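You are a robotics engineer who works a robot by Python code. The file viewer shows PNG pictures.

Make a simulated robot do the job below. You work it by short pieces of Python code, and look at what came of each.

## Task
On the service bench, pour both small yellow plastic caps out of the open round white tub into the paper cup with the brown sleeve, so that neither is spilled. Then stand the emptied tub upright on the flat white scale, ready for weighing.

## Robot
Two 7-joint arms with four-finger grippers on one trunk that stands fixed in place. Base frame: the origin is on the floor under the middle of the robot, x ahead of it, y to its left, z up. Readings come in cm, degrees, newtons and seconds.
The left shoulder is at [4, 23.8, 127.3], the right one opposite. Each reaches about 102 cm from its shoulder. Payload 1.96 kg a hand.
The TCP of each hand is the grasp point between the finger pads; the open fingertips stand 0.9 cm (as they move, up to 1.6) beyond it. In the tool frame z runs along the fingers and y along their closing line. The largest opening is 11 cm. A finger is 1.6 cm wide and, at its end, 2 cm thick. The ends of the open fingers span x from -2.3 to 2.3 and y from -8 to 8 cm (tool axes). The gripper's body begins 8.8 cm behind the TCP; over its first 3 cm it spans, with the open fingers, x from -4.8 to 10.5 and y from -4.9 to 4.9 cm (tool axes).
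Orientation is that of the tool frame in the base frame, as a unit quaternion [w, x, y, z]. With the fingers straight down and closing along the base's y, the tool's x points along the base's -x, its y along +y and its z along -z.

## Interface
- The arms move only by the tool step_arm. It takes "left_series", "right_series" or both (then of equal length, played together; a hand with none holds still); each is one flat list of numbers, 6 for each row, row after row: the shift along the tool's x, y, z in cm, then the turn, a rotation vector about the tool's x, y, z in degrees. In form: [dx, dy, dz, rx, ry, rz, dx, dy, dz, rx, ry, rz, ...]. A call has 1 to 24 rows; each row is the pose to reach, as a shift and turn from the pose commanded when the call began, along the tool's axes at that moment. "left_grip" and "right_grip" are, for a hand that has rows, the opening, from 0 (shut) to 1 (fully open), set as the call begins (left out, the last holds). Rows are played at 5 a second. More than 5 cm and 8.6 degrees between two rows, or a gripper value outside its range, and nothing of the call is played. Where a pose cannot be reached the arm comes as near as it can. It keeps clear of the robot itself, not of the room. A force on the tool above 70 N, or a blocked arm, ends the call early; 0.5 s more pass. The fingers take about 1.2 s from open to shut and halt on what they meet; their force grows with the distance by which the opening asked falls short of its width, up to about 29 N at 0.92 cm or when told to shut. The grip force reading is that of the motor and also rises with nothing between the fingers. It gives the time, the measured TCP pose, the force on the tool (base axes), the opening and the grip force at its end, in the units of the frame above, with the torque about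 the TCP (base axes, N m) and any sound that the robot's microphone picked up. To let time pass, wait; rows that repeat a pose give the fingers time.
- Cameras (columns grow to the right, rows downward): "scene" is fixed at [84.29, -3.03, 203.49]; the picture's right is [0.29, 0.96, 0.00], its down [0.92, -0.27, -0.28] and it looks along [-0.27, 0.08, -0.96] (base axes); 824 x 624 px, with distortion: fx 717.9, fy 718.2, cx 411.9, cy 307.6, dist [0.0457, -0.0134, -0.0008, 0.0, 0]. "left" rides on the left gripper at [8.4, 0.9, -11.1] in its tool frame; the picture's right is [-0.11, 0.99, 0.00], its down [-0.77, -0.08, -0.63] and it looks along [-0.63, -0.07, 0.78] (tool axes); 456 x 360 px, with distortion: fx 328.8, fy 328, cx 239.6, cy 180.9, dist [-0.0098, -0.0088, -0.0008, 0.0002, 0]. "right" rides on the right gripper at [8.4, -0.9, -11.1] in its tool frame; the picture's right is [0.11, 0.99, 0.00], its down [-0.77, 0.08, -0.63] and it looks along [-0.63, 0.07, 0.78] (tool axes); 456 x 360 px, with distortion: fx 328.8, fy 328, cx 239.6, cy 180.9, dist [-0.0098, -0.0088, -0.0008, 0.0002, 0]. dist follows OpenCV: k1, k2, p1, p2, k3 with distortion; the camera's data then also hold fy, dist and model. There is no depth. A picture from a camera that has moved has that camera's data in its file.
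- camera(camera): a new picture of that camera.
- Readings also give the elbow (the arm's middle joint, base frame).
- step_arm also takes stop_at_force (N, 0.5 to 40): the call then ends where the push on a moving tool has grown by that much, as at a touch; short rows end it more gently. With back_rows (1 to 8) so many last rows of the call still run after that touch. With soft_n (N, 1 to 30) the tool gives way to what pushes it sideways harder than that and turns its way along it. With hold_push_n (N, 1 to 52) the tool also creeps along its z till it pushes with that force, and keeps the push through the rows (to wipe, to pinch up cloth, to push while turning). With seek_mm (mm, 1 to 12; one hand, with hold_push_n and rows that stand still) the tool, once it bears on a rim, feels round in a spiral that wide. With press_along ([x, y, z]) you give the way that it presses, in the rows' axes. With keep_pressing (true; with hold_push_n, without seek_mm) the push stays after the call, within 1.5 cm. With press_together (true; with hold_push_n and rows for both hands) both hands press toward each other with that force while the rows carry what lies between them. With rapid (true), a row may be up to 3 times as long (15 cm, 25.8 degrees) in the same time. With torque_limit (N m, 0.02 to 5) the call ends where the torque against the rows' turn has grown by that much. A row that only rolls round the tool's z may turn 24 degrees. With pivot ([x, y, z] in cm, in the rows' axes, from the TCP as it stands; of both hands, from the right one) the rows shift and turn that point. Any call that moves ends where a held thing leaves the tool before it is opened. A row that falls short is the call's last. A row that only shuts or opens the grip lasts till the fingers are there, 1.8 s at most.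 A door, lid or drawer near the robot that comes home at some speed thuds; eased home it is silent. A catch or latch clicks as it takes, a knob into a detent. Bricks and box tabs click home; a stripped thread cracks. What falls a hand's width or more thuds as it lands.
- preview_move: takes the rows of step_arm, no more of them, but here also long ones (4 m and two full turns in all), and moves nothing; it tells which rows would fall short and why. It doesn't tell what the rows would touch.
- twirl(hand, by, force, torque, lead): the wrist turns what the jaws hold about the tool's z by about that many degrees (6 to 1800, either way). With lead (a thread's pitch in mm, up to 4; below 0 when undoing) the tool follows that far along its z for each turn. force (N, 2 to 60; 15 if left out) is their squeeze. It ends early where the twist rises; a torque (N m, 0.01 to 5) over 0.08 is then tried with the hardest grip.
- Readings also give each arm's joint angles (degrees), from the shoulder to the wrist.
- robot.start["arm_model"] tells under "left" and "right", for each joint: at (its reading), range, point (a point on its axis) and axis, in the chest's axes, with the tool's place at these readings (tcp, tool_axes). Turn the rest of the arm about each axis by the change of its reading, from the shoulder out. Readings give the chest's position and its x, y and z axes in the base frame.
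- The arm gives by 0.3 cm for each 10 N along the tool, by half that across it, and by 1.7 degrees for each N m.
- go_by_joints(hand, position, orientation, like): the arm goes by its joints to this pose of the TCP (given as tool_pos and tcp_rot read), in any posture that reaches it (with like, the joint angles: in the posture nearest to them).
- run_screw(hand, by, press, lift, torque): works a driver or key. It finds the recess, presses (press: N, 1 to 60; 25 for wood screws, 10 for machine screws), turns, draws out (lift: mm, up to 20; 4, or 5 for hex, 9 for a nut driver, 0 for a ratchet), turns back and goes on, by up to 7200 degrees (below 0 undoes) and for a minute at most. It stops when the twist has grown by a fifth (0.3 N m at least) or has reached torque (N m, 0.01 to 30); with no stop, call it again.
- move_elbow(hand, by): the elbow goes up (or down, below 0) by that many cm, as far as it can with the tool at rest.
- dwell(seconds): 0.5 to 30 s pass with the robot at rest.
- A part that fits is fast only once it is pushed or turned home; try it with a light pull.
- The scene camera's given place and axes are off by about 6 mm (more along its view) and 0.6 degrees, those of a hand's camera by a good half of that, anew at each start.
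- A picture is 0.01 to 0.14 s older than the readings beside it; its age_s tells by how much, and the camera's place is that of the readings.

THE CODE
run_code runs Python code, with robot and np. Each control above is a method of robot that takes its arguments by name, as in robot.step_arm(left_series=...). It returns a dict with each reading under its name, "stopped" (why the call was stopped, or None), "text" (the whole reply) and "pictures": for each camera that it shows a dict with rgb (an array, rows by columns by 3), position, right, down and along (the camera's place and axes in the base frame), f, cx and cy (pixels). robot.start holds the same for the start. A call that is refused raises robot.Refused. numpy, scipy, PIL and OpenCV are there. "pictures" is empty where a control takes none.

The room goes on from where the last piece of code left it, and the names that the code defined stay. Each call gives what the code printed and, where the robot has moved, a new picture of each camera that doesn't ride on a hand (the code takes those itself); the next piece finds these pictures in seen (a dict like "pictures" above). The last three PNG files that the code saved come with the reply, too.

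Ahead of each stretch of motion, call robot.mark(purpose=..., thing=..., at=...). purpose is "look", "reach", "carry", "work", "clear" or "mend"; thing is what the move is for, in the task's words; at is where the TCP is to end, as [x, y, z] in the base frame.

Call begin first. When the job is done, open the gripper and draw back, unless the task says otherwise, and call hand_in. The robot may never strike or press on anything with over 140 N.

Request:
begin()

```text
The code runs in /workdir/runs/start0.
clock: 0.0
left_tool_pos: [40.42, 18.97, 134.78]
left_tcp_rot: [0.0, -0.048, 0.999, 0.0]
left_ft_force: [0.7, -0.2, 0.3]
left_torque: [0.0, 0.02, -0.02]
left_opening: 11.0
left_grip_force: 0.1
left_joint angles: [116.7, 40.8, -72.5, 116.7, -109.3, 141.5, -144.0]
left_elbow: [35.16, 50.12, 144.41]
right_tool_pos: [42.95, -12.32, 127.57]
right_tcp_rot: [0.001, -0.049, 0.999, 0.001]
right_ft_force: [0.6, -1.0, -1.1]
right_torque: [0.01, 0.01, -0.02]
right_opening: 11.01
right_grip_force: 0.1
right_joint angles: [110.1, 33.4, -76.4, 118.5, -109.1, 128.7, -141.5]
right_elbow: [40.23, -45.54, 141.39]
chest position: [0.04, -0.08, 127.31]
chest axes: [[1.0, 0.0, 0.0], [0.0, 1.0, 0.0], [0.0, 0.0, 1.0]]
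at 0 s; pictures: scene
```

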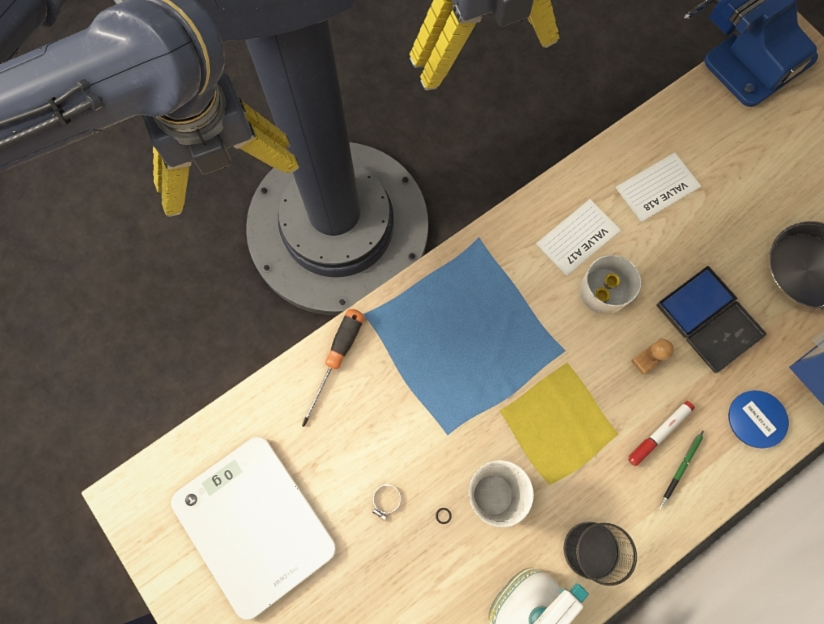

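```python
from PIL import Image
import cv2, json
print(robot.start.keys())
print(robot.start['arm_model'])
P={}
for c in ['scene','left','right']:
    r=robot.camera(camera=c)
    p=r['pictures'][c]; P[c]=p
    print(c,{k:v for k,v in p.items() if k!='rgb'})
    im=Image.fromarray(p['rgb']); im.resize((im.width*2,im.height*2),Image.LANCZOS).save(c+'0.png')
print(r.keys())
```

```text
dict_keys(['stopped', 'text', 'clock', 'left_tool_pos', 'left_tcp_rot', 'left_ft_force', 'left_torque', 'left_opening', 'left_grip_force', 'left_joint angles', 'left_elbow', 'right_tool_pos', 'right_tcp_rot', 'right_ft_force', 'right_torque', 'right_opening', 'right_grip_force', 'right_joint angles', 'right_elbow', 'chest position', 'chest axes', 'pictures', 'arm_model'])
{'left': {'at': [116.69, 40.79, -72.47, 116.71, -109.3, 141.54, -144.02], 'range': [[-66.0, 170.0], [-23.0, 147.0], [-147.0, 147.0], [2.0, 144.0], [-164.0, 164.0], [-164.0, 164.0], [-172.0, 172.0]], 'point': [[4.0, 16.11, 0.0], [4.0, 23.83, 0.0], [12.98, 32.5, 4.51], [35.33, 50.35, 16.86], [38.75, 40.9, 22.39], [40.44, 18.98, 30.28], [40.44, 18.97, 24.78]], 'axis': [[0.0, -1.0, 0.0], [-0.4492, 0.0, 0.8935], [-0.6764, -0.6533, -0.34], [0.6041, -0.228, -0.7636], [-0.0724, 0.9385, -0.3376], [0.4395, 0.7465, 0.4996], [0.0002, 0.0007, 1.0]], 'slides': [False, False, False, False, False, False, False], 'tcp': [40.43, 18.96, 7.49], 'tool_axes': [[-0.9954, -0.0956, 0.0003], [-0.0956, 0.9954, -0.0006], [-0.0002, -0.0007, -1.0]]}, 'right': {'at': [110.07, 33.42, -76.38, 118.5, -109.07, 128.74, -141.46], 'range': [[-66.0, 170.0], [-23.0, 147.0], [-147.0, 147.0], [2.0, 144.0], [-164.0, 164.0], [-164.0, 164.0], [-172.0, 172.0]], 'point': [[4.0, -16.11, 0.0], [4.0, -23.83, 0.0], [14.41, -31.14, 3.8], [40.09, -45.52, 14.01], [43.0, -35.12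, 17.89], [42.93, -12.33, 23.01], [42.92, -12.33, 17.51]], 'axis': [[0.0, -1.0, 0.0], [0.3431, 0.0, -0.9393], [0.784, -0.5508, 0.2864], [-0.4553, -0.1965, 0.8684], [-0.0032, 0.9757, 0.2191], [-0.6015, 0.623, -0.5001], [-0.0001, 0.0, -1.0]], 'slides': [False, False, False, False, False, False, False], 'tcp': [42.92, -12.33, 0.22], 'tool_axes': [[-0.9955, -0.0951, 0.0001], [-0.0951, 0.9955, 0.0], [-0.0001, 0.0, -1.0]]}}
scene {'position': array([ 84.29,  -3.03, 203.49]), 'right': array([0.2855, 0.9584, 0.    ]), 'down': array([ 0.92  , -0.274 , -0.2801]), 'along': array([-0.2685,  0.08  , -0.96  ]), 'f': 717.9, 'cx': 411.9, 'cy': 307.6, 'fy': 718.2, 'dist': array([ 0.0457, -0.0134, -0.0008,  0.    ,  0.    ]), 'model': 'radial', 'age_s': 0.095}
left {'position': array([ 31.92,  18.92, 145.91]), 'right': array([ 1.110e-02,  9.999e-01, -3.000e-04]), 'down': array([ 0.7761, -0.0085,  0.6305]), 'along': array([ 0.6305, -0.0072, -0.7762]), 'f': 328.8, 'cx': 239.6, 'cy': 180.9, 'fy': 328.0, 'dist': array([-0.0098, -0.0088, -0.0008,  0.0002,  0.    ]), 'model': 'radial', 'age_s': 0.027}
right {'position': array([ 34.61, -14.06, 138.59]), 'right': array([-0.202 ,  0.9794,  0.0013]), 'down': array([0.7609, 0.1561, 0.6299]), 'along': array([ 0.6167,  0.1282, -0.7767]), 'f': 328.8, 'cx': 239.6, 'cy': 180.9, 'fy': 328.0, 'dist': array([-0.0098, -0.0088, -0.0008,  0.0002,  0.    ]), 'model': 'radial', 'age_s': 0.047}
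dict_keys(['stopped', 'text', 'taken', 'pictures'])
at 0 s; pictures: scene0.png, left0.png, right0.png
```

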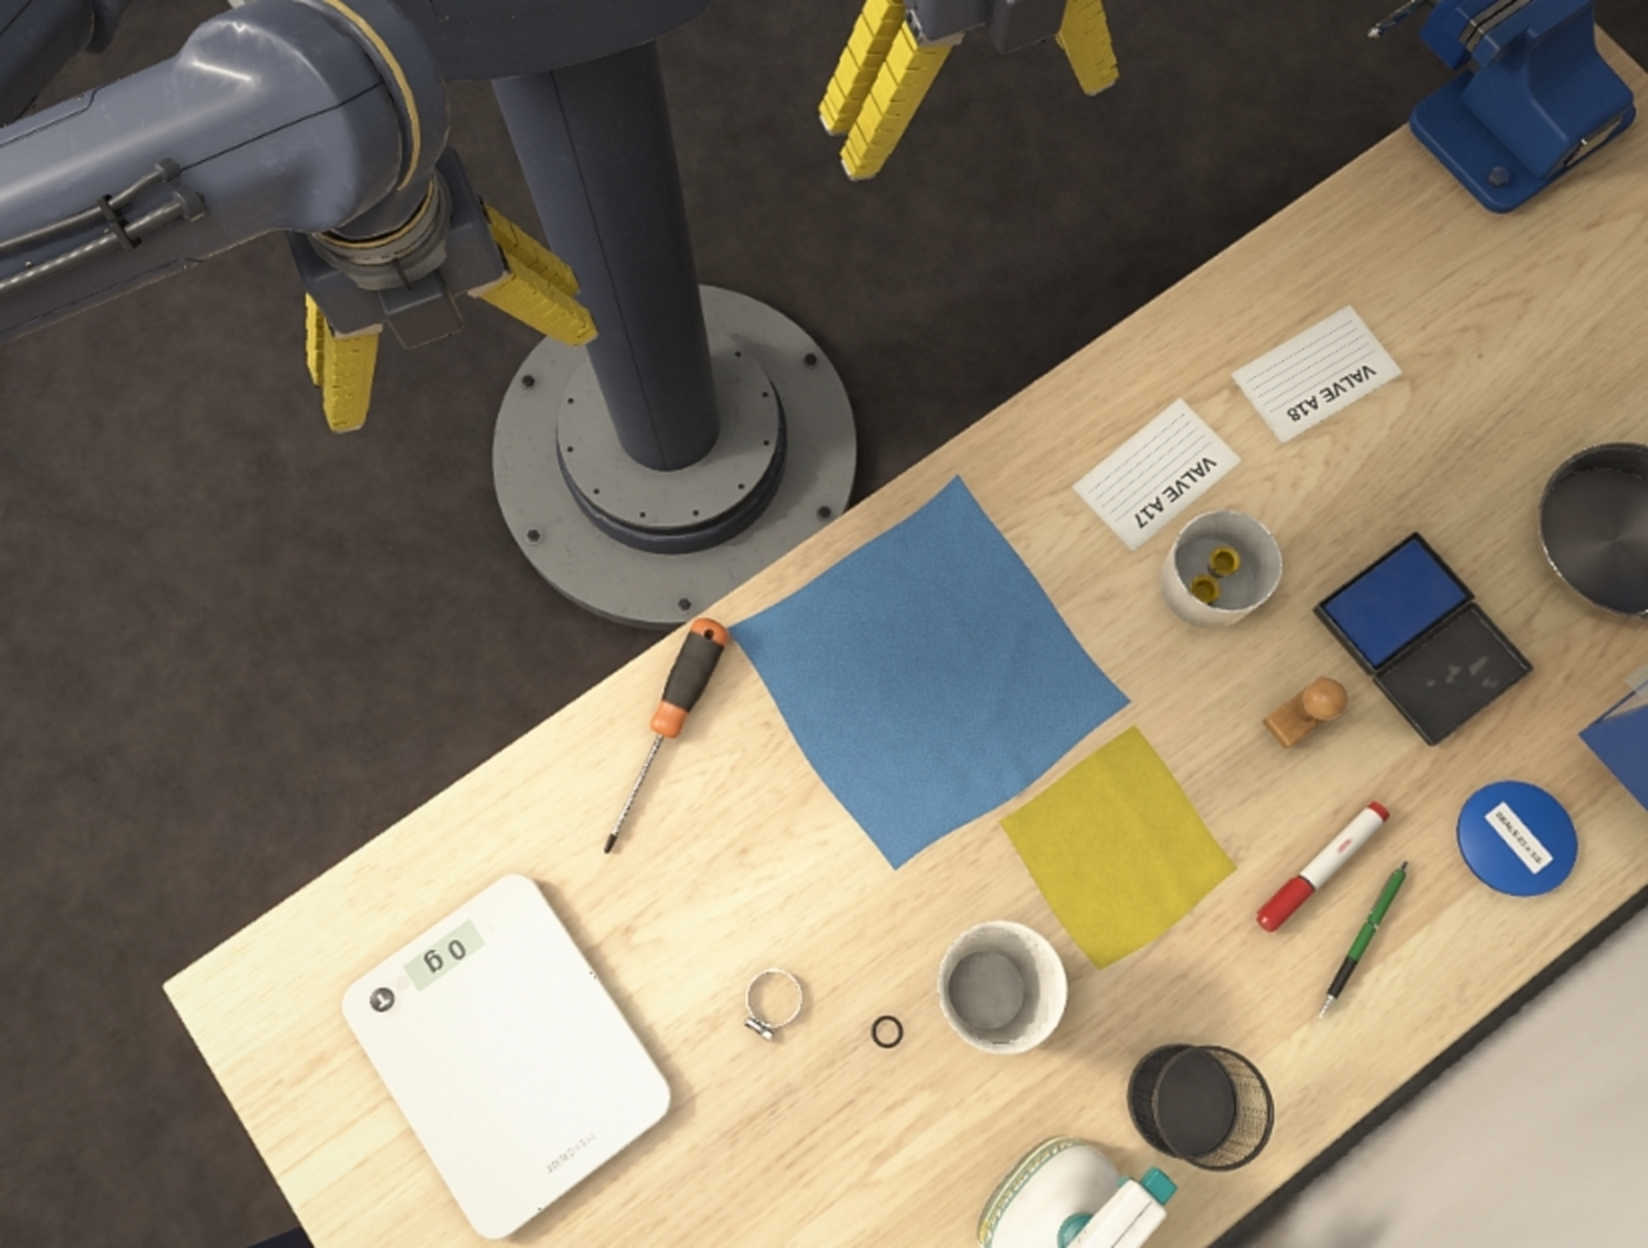

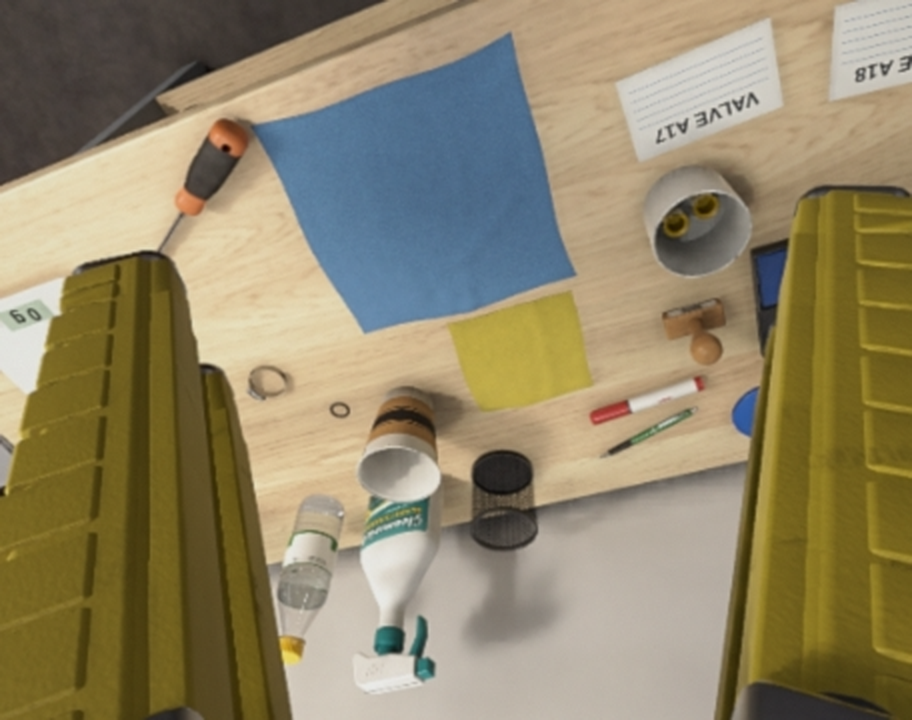

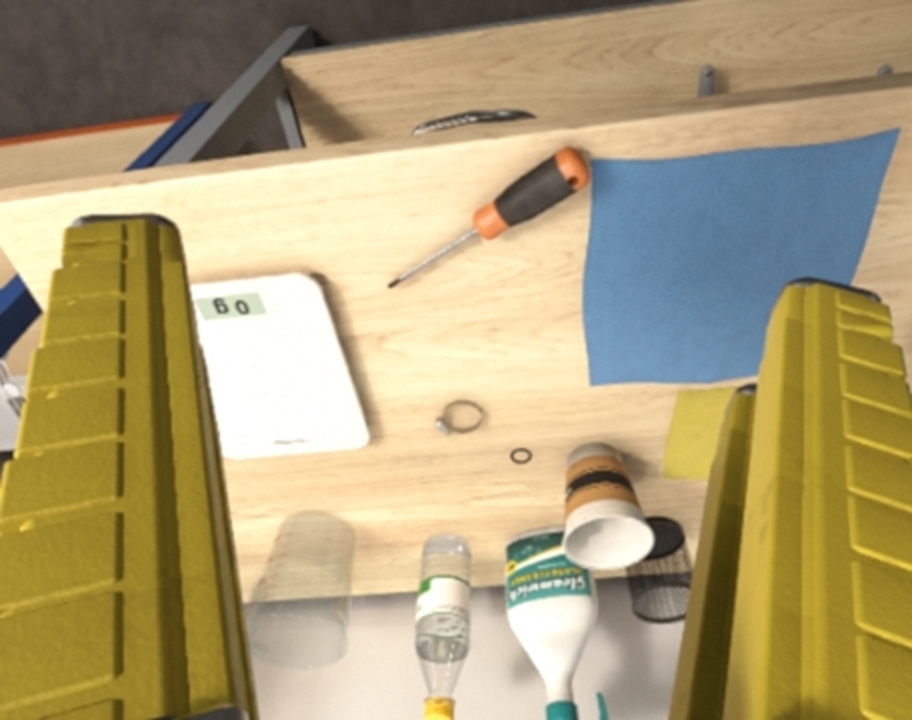

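```python
from scipy.spatial.transform import Rotation as Rot
from scipy.optimize import least_squares
def Kof(p): return np.array([[p['f'],0,p['cx']],[0,p.get('fy',p['f']),p['cy']],[0,0,1.]])
def Rof(p): return np.array([p['right'],p['down'],p['along']],float)
def ray(p,uv):
    q=cv2.undistortPoints(np.array([[uv]],float),Kof(p),np.array(p['dist'],float))[0,0]
    d=Rof(p).T@np.array([q[0],q[1],1]); return np.array(p['position'],float),d/np.linalg.norm(d)
def proj(p,X):
    X=np.atleast_2d(np.array(X,float)); c=(X-p['position'])@Rof(p).T
    return cv2.projectPoints(c,np.zeros(3),np.zeros(3),Kof(p),np.array(p['dist'],float))[0][:,0]
def onz(p,uv,z):
    o,d=ray(p,uv); return o+d*(z-o[2])/d[2]
def tri(obs):
    A=np.zeros((3,3));b=np.zeros(3)
    for p,uv in obs:
        o,d=ray(p,uv);M=np.eye(3)-np.outer(d,d);A+=M;b+=M@o
    X=np.linalg.solve(A,b)
    return X,[np.round(proj(p,X)[0]-uv,1) for p,uv in obs]
def crop(p,box,s,name):
    im=Image.fromarray(p['rgb']).crop(box); im=im.resize((im.width*s,im.height*s),Image.BICUBIC); im.save(name); return im
np.set_printoptions(precision=2,suppress=True)
S,L,R=P['scene'],P['left'],P['right']
h=lambda u,v:(u/2-.25,v/2-.25)
for n,o in {'oring':[(S,h(887,1031)),(L,h(340,410)),(R,h(521,456))],
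 'cloth1':[(S,h(895,869)),(L,h(364,332)),(R,h(590,385))],
 'cloth2':[(S,h(959,476)),(L,h(512,33)),(R,h(900,128))],
 'cloth3':[(S,h(1131,702)),(L,h(576,275))],
 'sdtip':[(S,h(608,851)),(R,h(390,286))],
 'card':[(S,h(1133,550)),(L,h(639,161))],
 'card2':[(S,h(1182,398)),(L,h(770,18))],
 'ycloth':[(S,h(1236,869)),(L,h(592,386))],
 'cuprim':[(S,h(1003,987)),(L,h(399,472)),(R,h(609,540))],
 'tubrim':[(S,h(1228,562)),(L,h(703,234))],
 }.items(): print(n,*tri(o))
crop(S,(565,240,665,330),10,'a.png');crop(L,(305,70,395,150),10,'b.png');crop(S,(455,445,555,540),10,'c.png')
```

```text
oring [85.44  1.52 89.16] [array([-0.6,  1.2]), array([-0.9,  1. ]), array([ 1.9, -1.3])]
cloth1 [74.02  5.76 89.15] [array([-0.5,  1.4]), array([-1.1,  1.2]), array([ 2.2, -1.6])]
cloth2 [44.44 20.88 89.58] [array([0.6, 3.2]), array([-2.7,  0.9]), array([ 5.8, -3.1])]
cloth3 [66.52 28.14 89.66] [array([-0.3,  0. ]), array([0.2, 0.1])]
sdtip [ 66.18 -15.34  90.29] [array([-0.3,  0.1]), array([0.3, 0. ])]
card [54.53 32.55 90.38] [array([-0.1,  0. ]), array([0.1, 0. ])]
card2 [43.1  40.84 91.1 ] [array([-0.6,  0.3]), array([0.8, 0.1])]
ycloth [81.4  31.3  89.52] [array([-1. ,  0.2]), array([0.7, 0.2])]
cuprim [84.83  9.68 99.44] [array([-1.2,  1.3]), array([-0.5,  1. ]), array([ 1.9, -1.1])]
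tubrim [58.96 37.71 95.49] [array([-0.3,  0.1]), array([0.3, 0. ])]
at 0 s; pictures: a.png, b.png, c.png
```

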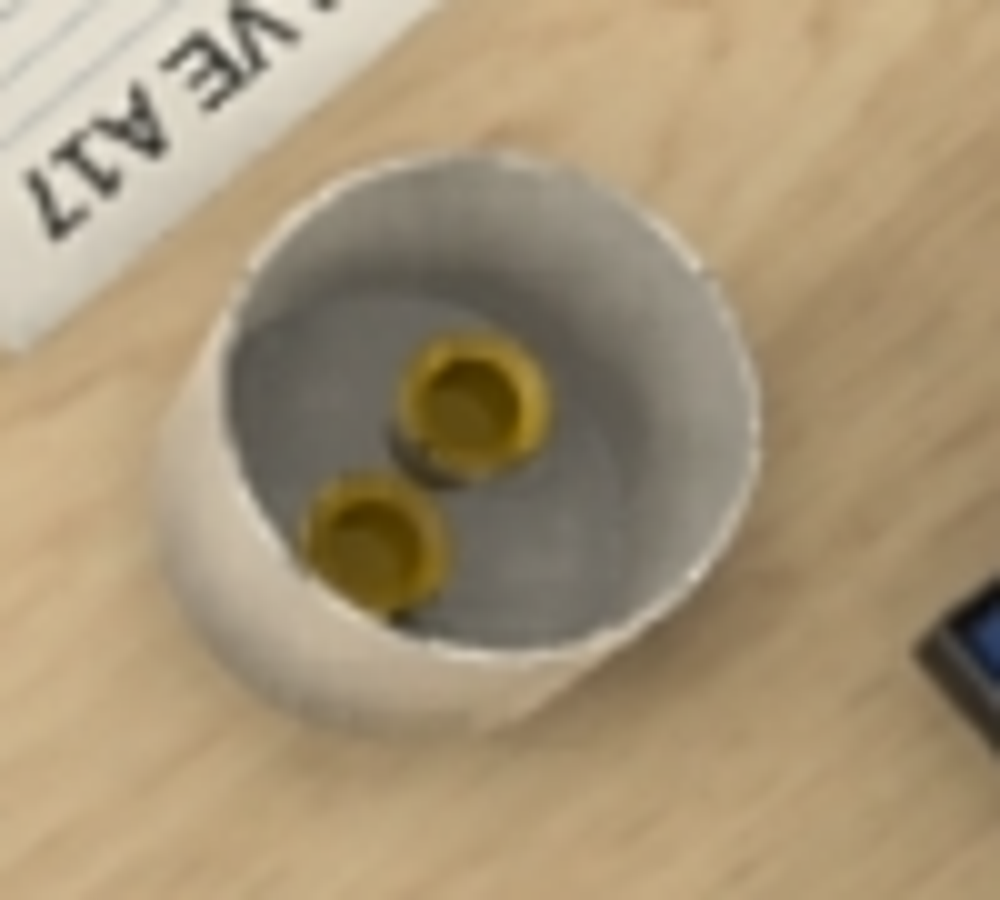

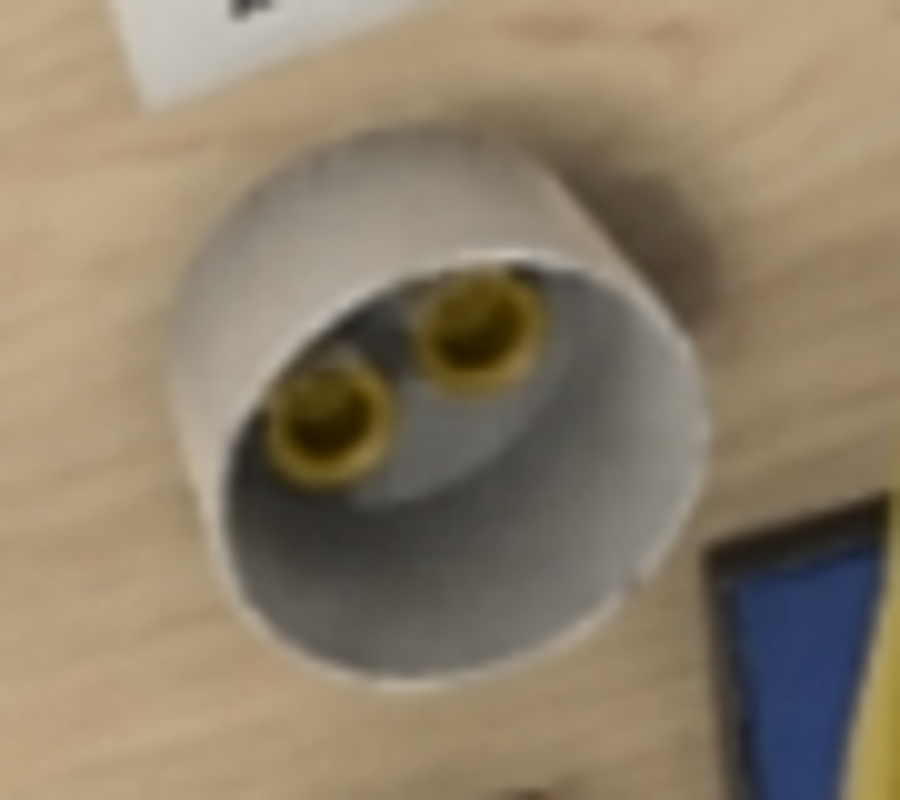

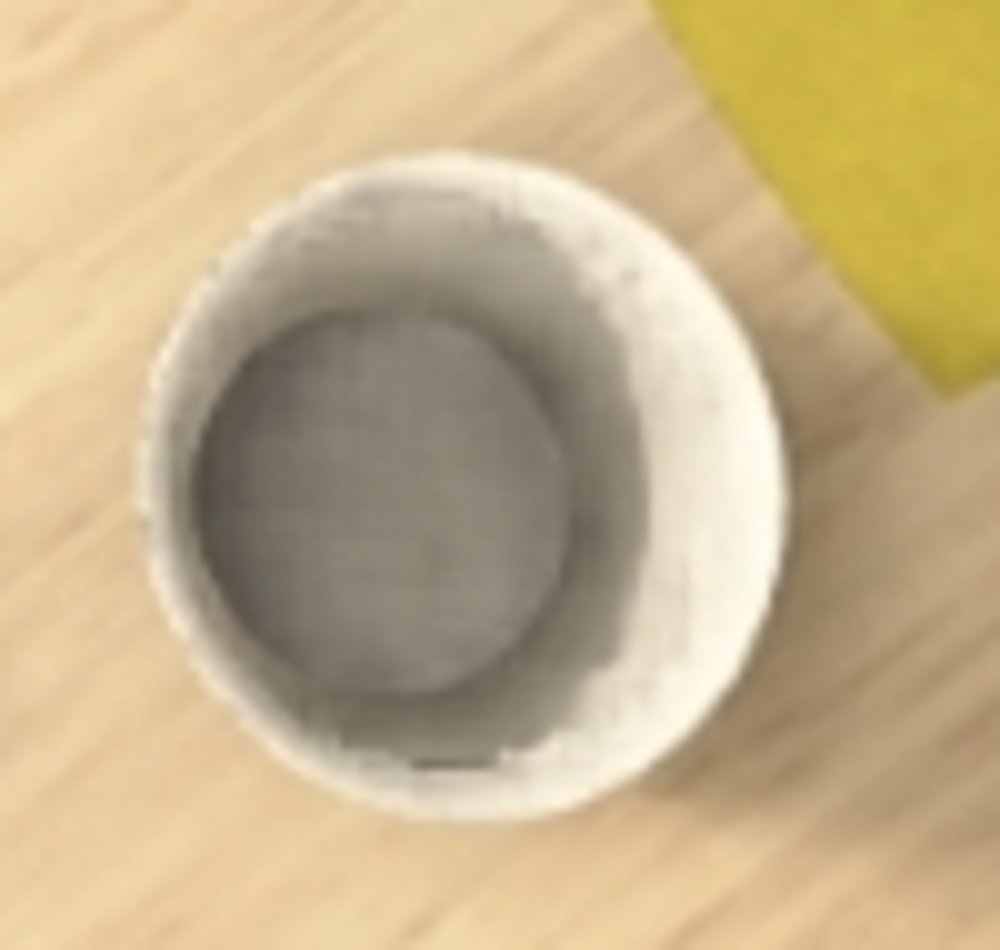

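```python
def avg(c,n=6):
    ps=[robot.camera(camera=c)['pictures'][c] for _ in range(n)]
    p=dict(ps[-1]); p['rgb']=np.mean([q['rgb'].astype(float) for q in ps],0).round().astype(np.uint8); return p
crop(L,(160,180,280,290),9,'a.png');crop(R,(245,205,355,315),9,'b.png');crop(S,(160,425,350,624),6,'c.png')
```

```text
at 0 s; pictures: a.png, b.png, c.png
```

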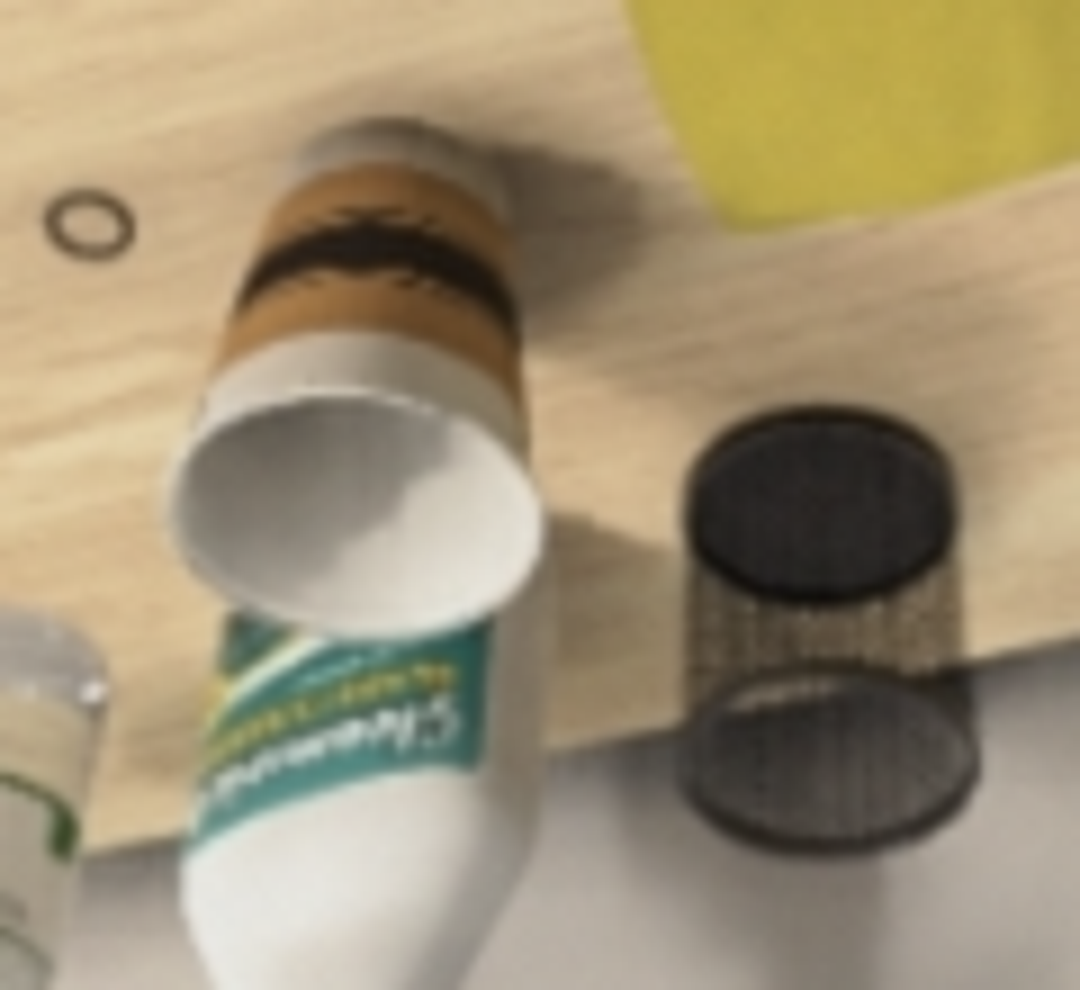

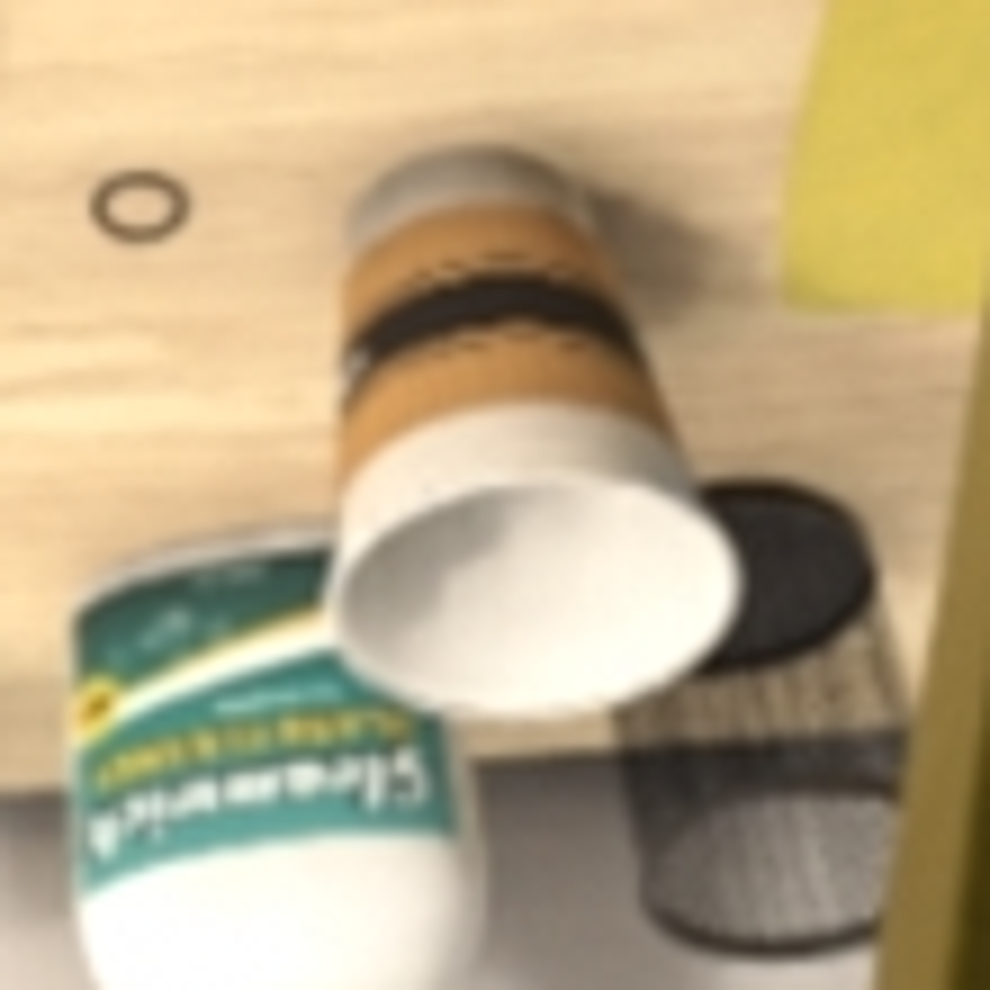

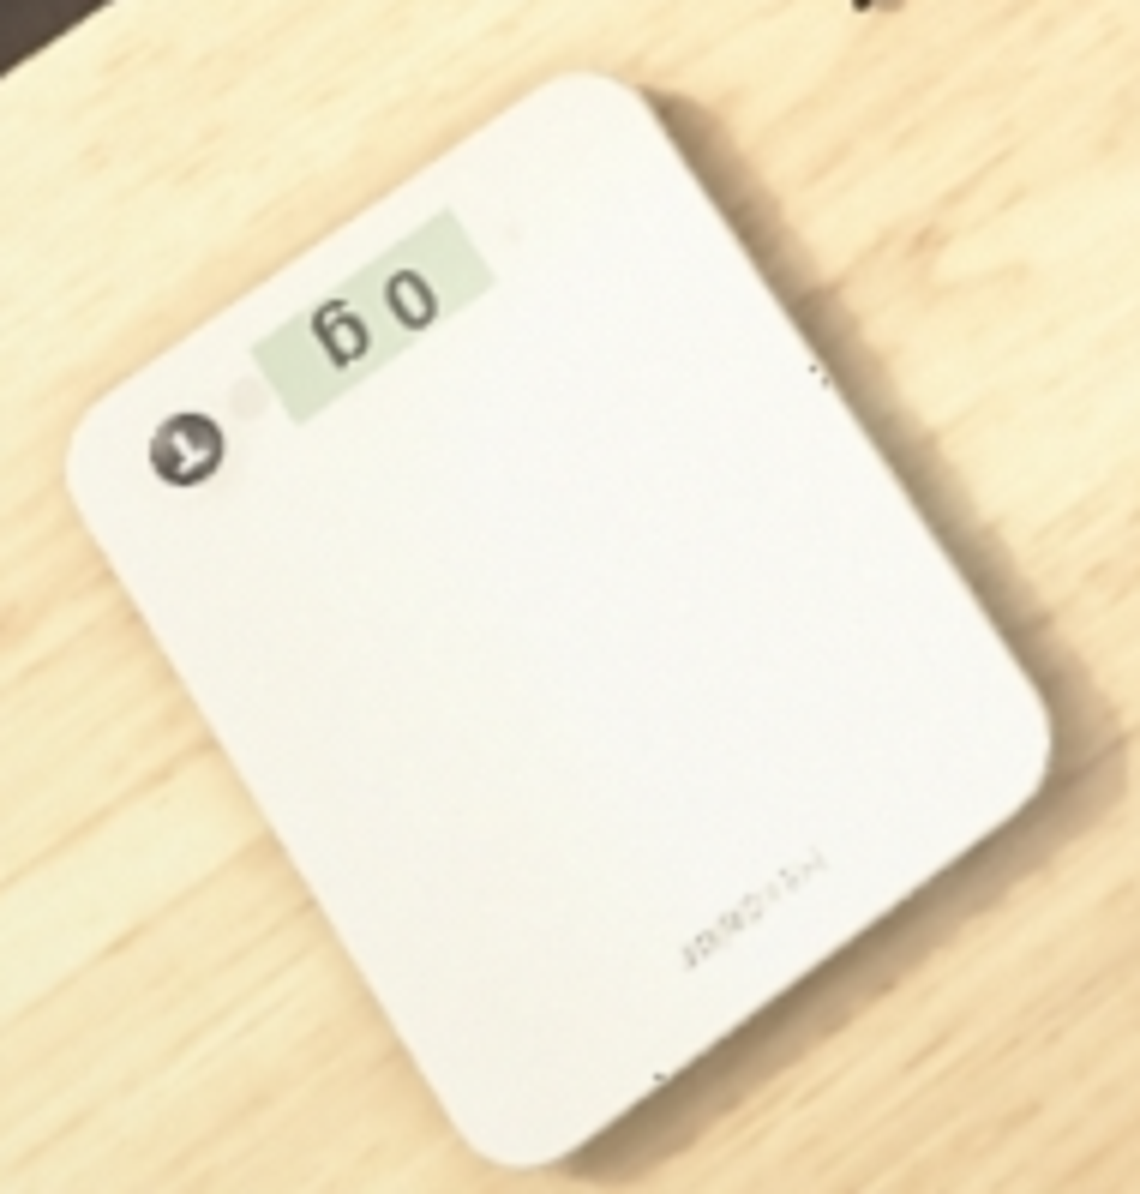

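```python
def cz(box,s): return lambda u,v:(box[0]+u/s-.5,box[1]+v/s-.5)
h=lambda u,v:(u/2-.5,v/2-.5)
St=cz((565,240),10);Lt=cz((305,70),10);Sc=cz((455,445),10);Lc=cz((160,180),9);Rc=cz((245,205),9);Ss=cz((160,425),6)
pts={'oring':(.15,[('S',h(887,1031.5)),('L',Lc(89,225)),('R',Rc(140,206))]),
 'cloth1':(.1,[('S',h(895,869)),('L',h(364,332)),('R',h(590,385))]),
 'cloth2':(.1,[('S',h(959,476)),('L',h(512,33)),('R',h(900,128))]),
 'cloth3':(.1,[('S',h(1131,702)),('L',h(576,275))]),
 'sdtip':(None,[('S',h(608,851)),('R',h(390,286))]),
 'card':(0.03,[('S',h(1133,550)),('L',h(639,161))]),
 'card2':(0.03,[('S',h(1182,398)),('L',h(770,18))]),
 'card3':(0.03,[('S',h(1073,488)),('L',h(615,83))]),
 'card4':(0.03,[('S',h(1241,459)),('L',h(783,108))]),
 'card5':(0.03,[('S',h(1283,442)),('L',h(830,100))]),
 'ycloth':(.1,[('S',h(1236,869)),('L',h(592,386))]),
 'ycloth2':(.1,[('S',Sc(945,402)),('L',Lc(728,237)),('R',Rc(782,305))]),
 'ycloth3':(.1,[('S',h(1001,822)),('L',h(448,324)),('R',h(679,391))]),
 'ycloth4':(.1,[('S',h(1136,726)),('L',h(571,292))]),
 'zero':(None,[('S',Ss(411,299)),('R',h(242,307)),('L',h(34,312))]),
 'sdhole':(None,[('S',h(709,632)),('L',h(226,148)),('R',h(572,181))]),
}
circ={'tub':[('S',[St(*a) for a in [(480,150),(350,180),(255,270),(220,380),(245,490),(310,580),(410,640),(510,656),(620,635),(700,570),(757,440),(740,340),(680,240),(590,175)]]),
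             ('L',[Lt(*a) for a in [(500,255),(400,275),(300,340),(240,420),(218,510),(245,600),(320,665),(410,685),(520,665),(620,600),(685,510),(705,420),(680,340),(600,275)]])],
      'cup':[('S',[Sc(*a) for a in [(450,150),(300,195),(190,310),(140,480),(175,630),(290,765),(470,822),(640,772),(750,650),(790,490),(750,325),(630,200)]]),
             ('L',[Lc(*a) for a in [(165,500),(205,422),(330,385),(450,410),(525,470),(543,525),(500,605),(385,641),(270,617),(195,565)]]),
             ('R',[Rc(*a) for a in [(328,608),(380,525),(470,480),(560,472),(670,495),(741,580),(700,655),(620,700),(510,718),(400,695)]])]}
base={'S':S,'L':L,'R':R}
def adj(p,d):
    q=dict(p); Rr=Rot.from_rotvec(np.radians(d[3:])).as_matrix()
    q['position']=p['position']+d[:3]
    for k in ['right','down','along']: q[k]=Rr@p[k]
    return q
names=list(pts)
def unpack(x):
    cams={k:adj(base[k],x[6*i:6*i+6]) for i,k in enumerate('SLR')}
    return cams,x[18],x[19:27].reshape(2,4),x[27:].reshape(-1,3)
def circres(p,uvs,c):
    out=[]
    for uv in uvs:
        X=onz(p,uv,c[2]); d=X[:2]-c[:2]; Y=np.r_[c[:2]+d/np.linalg.norm(d)*c[3],c[2]]
        t=np.r_[-d[1],d[0],0]*.01
        a,b=proj(p,[Y,Y+t]); n=(b-a)/np.linalg.norm(b-a)
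        out.append(n[0]*(uv[1]-a[1])-n[1]*(uv[0]-a[0]))
    return np.array(out)
def res(x):
    cams,z0,C,X=unpack(x); r=[]
    r+=list(x[0:3]/np.array([.4,.4,.7]))+list(x[3:6]/.4)
    for i in (1,2): r+=list(x[6*i:6*i+3]/.25)+list(x[6*i+3:6*i+6]/.25)
    for n,Xi in zip(names,X):
        dz,obs=pts[n]
        if dz is not None: r.append((Xi[2]-z0-dz)/.08)
        for k,uv in obs: r+=list((proj(cams[k],Xi)[0]-uv)/.5)
    for c,n in zip(C,circ):
        for k,uvs in circ[n]: r+=list(circres(cams[k],uvs,c)/.6)
    return np.array(r)
x0=np.r_[np.zeros(18),89.7,[59,37.7,95.5,4],[84.8,9.7,99.5,4.5],np.concatenate([tri([(base[k],uv) for k,uv in pts[n][1]])[0] for n in names])]
sol=least_squares(res,x0); cams,z0,C,X=unpack(sol.x)
cov=np.linalg.inv(sol.jac.T@sol.jac); sd=np.sqrt(np.diag(cov))
print(sol.cost,len(sol.fun),sol.x[:18].reshape(3,6),z0,C,sd[18:27],sep='\n'); print(dict(zip(names,X)))
S1,L1,R1=cams['S'],cams['L'],cams['R']
zs=X[names.index('zero')][2]
print('scale',[onz(S1,Ss(*a),zs) for a in [(600,40),(45,440),(500,1200),(1075,760),(560,620),(186,448),(297,427),(497,278)]])
print('tub bottom',[onz(S1,St(*a),z0) for a in [(155,490),(200,640),(300,720),(420,742),(500,728)]],[onz(L1,Lt(*a),z0) for a in [(170,330),(230,215),(320,150),(420,128),(520,155)]])
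print('cup bottom',onz(S1,Sc(383,502),z0+.5))
for n,a,z in [('edge1',(165,987),z0),('edge2',(1400,130),z0),('back1',(1220,1240),z0),('back2',(1640,890),z0),('stamp',(1325,698),z0+6),('pad',(1315,609),z0+1),('pad2',(1417,535),z0+1),('pencup',(1215,1106),z0+10),('pot',(1545,520),z0+8),('vise',(1500,180),z0+1)]: print(n,onz(S1,h(*a),z))
print('spray nozzle',tri([(S1,h(1158,1187)),(L1,h(424,668))]))
print('stamp knob',tri([(S1,h(1325,698)),(L1,h(706,348))]))
print('pencup',tri([(S1,h(1215,1106)),(L1,Lc(828,760))]))
print('bottle',tri([(R1,h(438,712)),(L1,h(291,650))]))
```

```text
17.015731879891952
169
[[ 0.2   0.14 -0.37 -0.21 -0.58 -0.49]
 [ 0.21 -0.04  0.02 -0.19 -0.14  0.31]
 [-0.29 -0.02  0.03 -0.09  0.   -0.02]]
87.87924345115427
[[60.22 38.08 93.84  4.22]
 [85.99  9.66 99.    4.53]]
[0.49 0.27 0.35 0.44 0.04 0.38 0.25 0.41 0.04]
{'oring': array([86.71,  1.36, 88.03]), 'cloth1': array([75.13,  5.72, 87.96]), 'cloth2': array([45.05, 21.18, 87.97]), 'cloth3': array([67.92, 28.31, 87.96]), 'sdtip': array([ 67.15, -15.61,  88.32]), 'card': array([55.75, 33.01, 87.92]), 'card2': array([43.96, 41.82, 87.91]), 'card3': array([48.97, 30.04, 87.9 ]), 'card4': array([50.89, 44.68, 87.98]), 'card5': array([50.36, 48.65, 87.91]), 'ycloth': array([83.01, 31.48, 87.98]), 'ycloth2': array([87.18, 18.5 , 87.97]), 'ycloth3': array([74.08, 14.96, 87.96]), 'ycloth4': array([69.94, 27.98, 87.97]), 'zero': array([ 71.18, -28.39,  89.62]), 'sdhole': array([53.09, -3.08, 91.28])}
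scale [array([ 66.23, -22.25,  89.62]), array([ 71.82, -37.95,  89.62]), array([ 92.45, -31.03,  89.62]), array([ 86.95, -15.15,  89.62]), array([ 79.92, -26.58,  89.62]), array([ 73.07, -34.62,  89.62]), array([ 73.4 , -31.84,  89.62]), array([ 71.32, -26.18,  89.62])]
tub bottom [array([58.71, 34.42, 87.88]), array([61.38, 34.21, 87.88]), array([63.16, 35.3 , 87.88]), array([64.1 , 37.05, 87.88]), array([64.26, 38.4 , 87.88])] [array([60.24, 34.13, 87.88]), array([57.92, 34.9 , 87.88]), array([56.66, 36.35, 87.88]), array([56.24, 38.1 , 87.88]), array([56.77, 40.05, 87.88])]
cup bottom [86.05  9.62 88.38]
edge1 [ 67.02 -50.71  87.88]
edge2 [25.16 69.95 87.88]
back1 [107.75  20.34  87.88]
back2 [93.55 60.83 87.88]
stamp [72.87 41.09 93.88]
pad [65.16 45.2  88.88]
pad2 [61.68 55.66 88.88]
pencup [97.75 21.14 97.88]
pot [64.86 61.98 95.88]
vise [33.05 75.72 88.88]
spray nozzle (array([ 98.88,  12.68, 113.78]), [array([-0.6, -0. ]), array([0.3, 0.1])])
stamp knob (array([72.86, 41.14, 93.78]), [array([ 0.1, -0. ]), array([-0., -0.])])
pencup (array([97.81, 21.24, 97.27]), [array([-0.3, -0. ]), array([0.2, 0. ])])
bottle (array([106.55,  -3.82, 107.97]), [array([-0. ,  0.1]), array([ 0. , -0.1])])
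at 0 s; pictures: none, as the robot has not moved
```

```python
from PIL import ImageDraw
def q2R(q): return Rot.from_quat([q[1],q[2],q[3],q[0]]).as_matrix()
st=robot.start
def overlay(p,box,s,name,lines):
    im=Image.fromarray(p['rgb']).crop(box); im=im.resize((im.width*s,im.height*s),Image.BICUBIC); d=ImageDraw.Draw(im)
    for Xs,col in lines:
        uv=(proj(p,Xs)+.5-np.array(box[:2]))*s
        if len(uv)>1: d.line([tuple(a) for a in uv],fill=col,width=1)
        else: d.ellipse([uv[0,0]-3,uv[0,1]-3,uv[0,0]+3,uv[0,1]+3],outline=col)
    im.save(name)
def tl(hand,r,pts): return np.array(pts,float)@q2R(r[hand+'_tcp_rot']).T+np.array(r[hand+'_tool_pos'])
def fl(hand,r):
    out=[]
    for s in (-1,1):
        out.append((tl(hand,r,[(-2.3,s*5.5,.9),(-2.3,s*8,.9),(2.3,s*8,.9),(2.3,s*5.5,.9),(-2.3,s*5.5,.9)]),'red'))
    out.append((tl(hand,r,[(-2.3,-4.9,-8.8),(-2.3,4.9,-8.8)]),'cyan'))
    for y in range(-4,5): out.append((tl(hand,r,[(-2.3,y,-8.8)]),'cyan'))
    return out
overlay(S1,(130,60,320,230),6,'a.png',fl('right',st))
overlay(S1,(390,0,580,110),6,'b.png',fl('left',st))
overlay(L1,(0,0,456,360),3,'c.png',fl('left',st)[:2])
```

```text
at 0 s; pictures: a.png, b.png, c.png
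```

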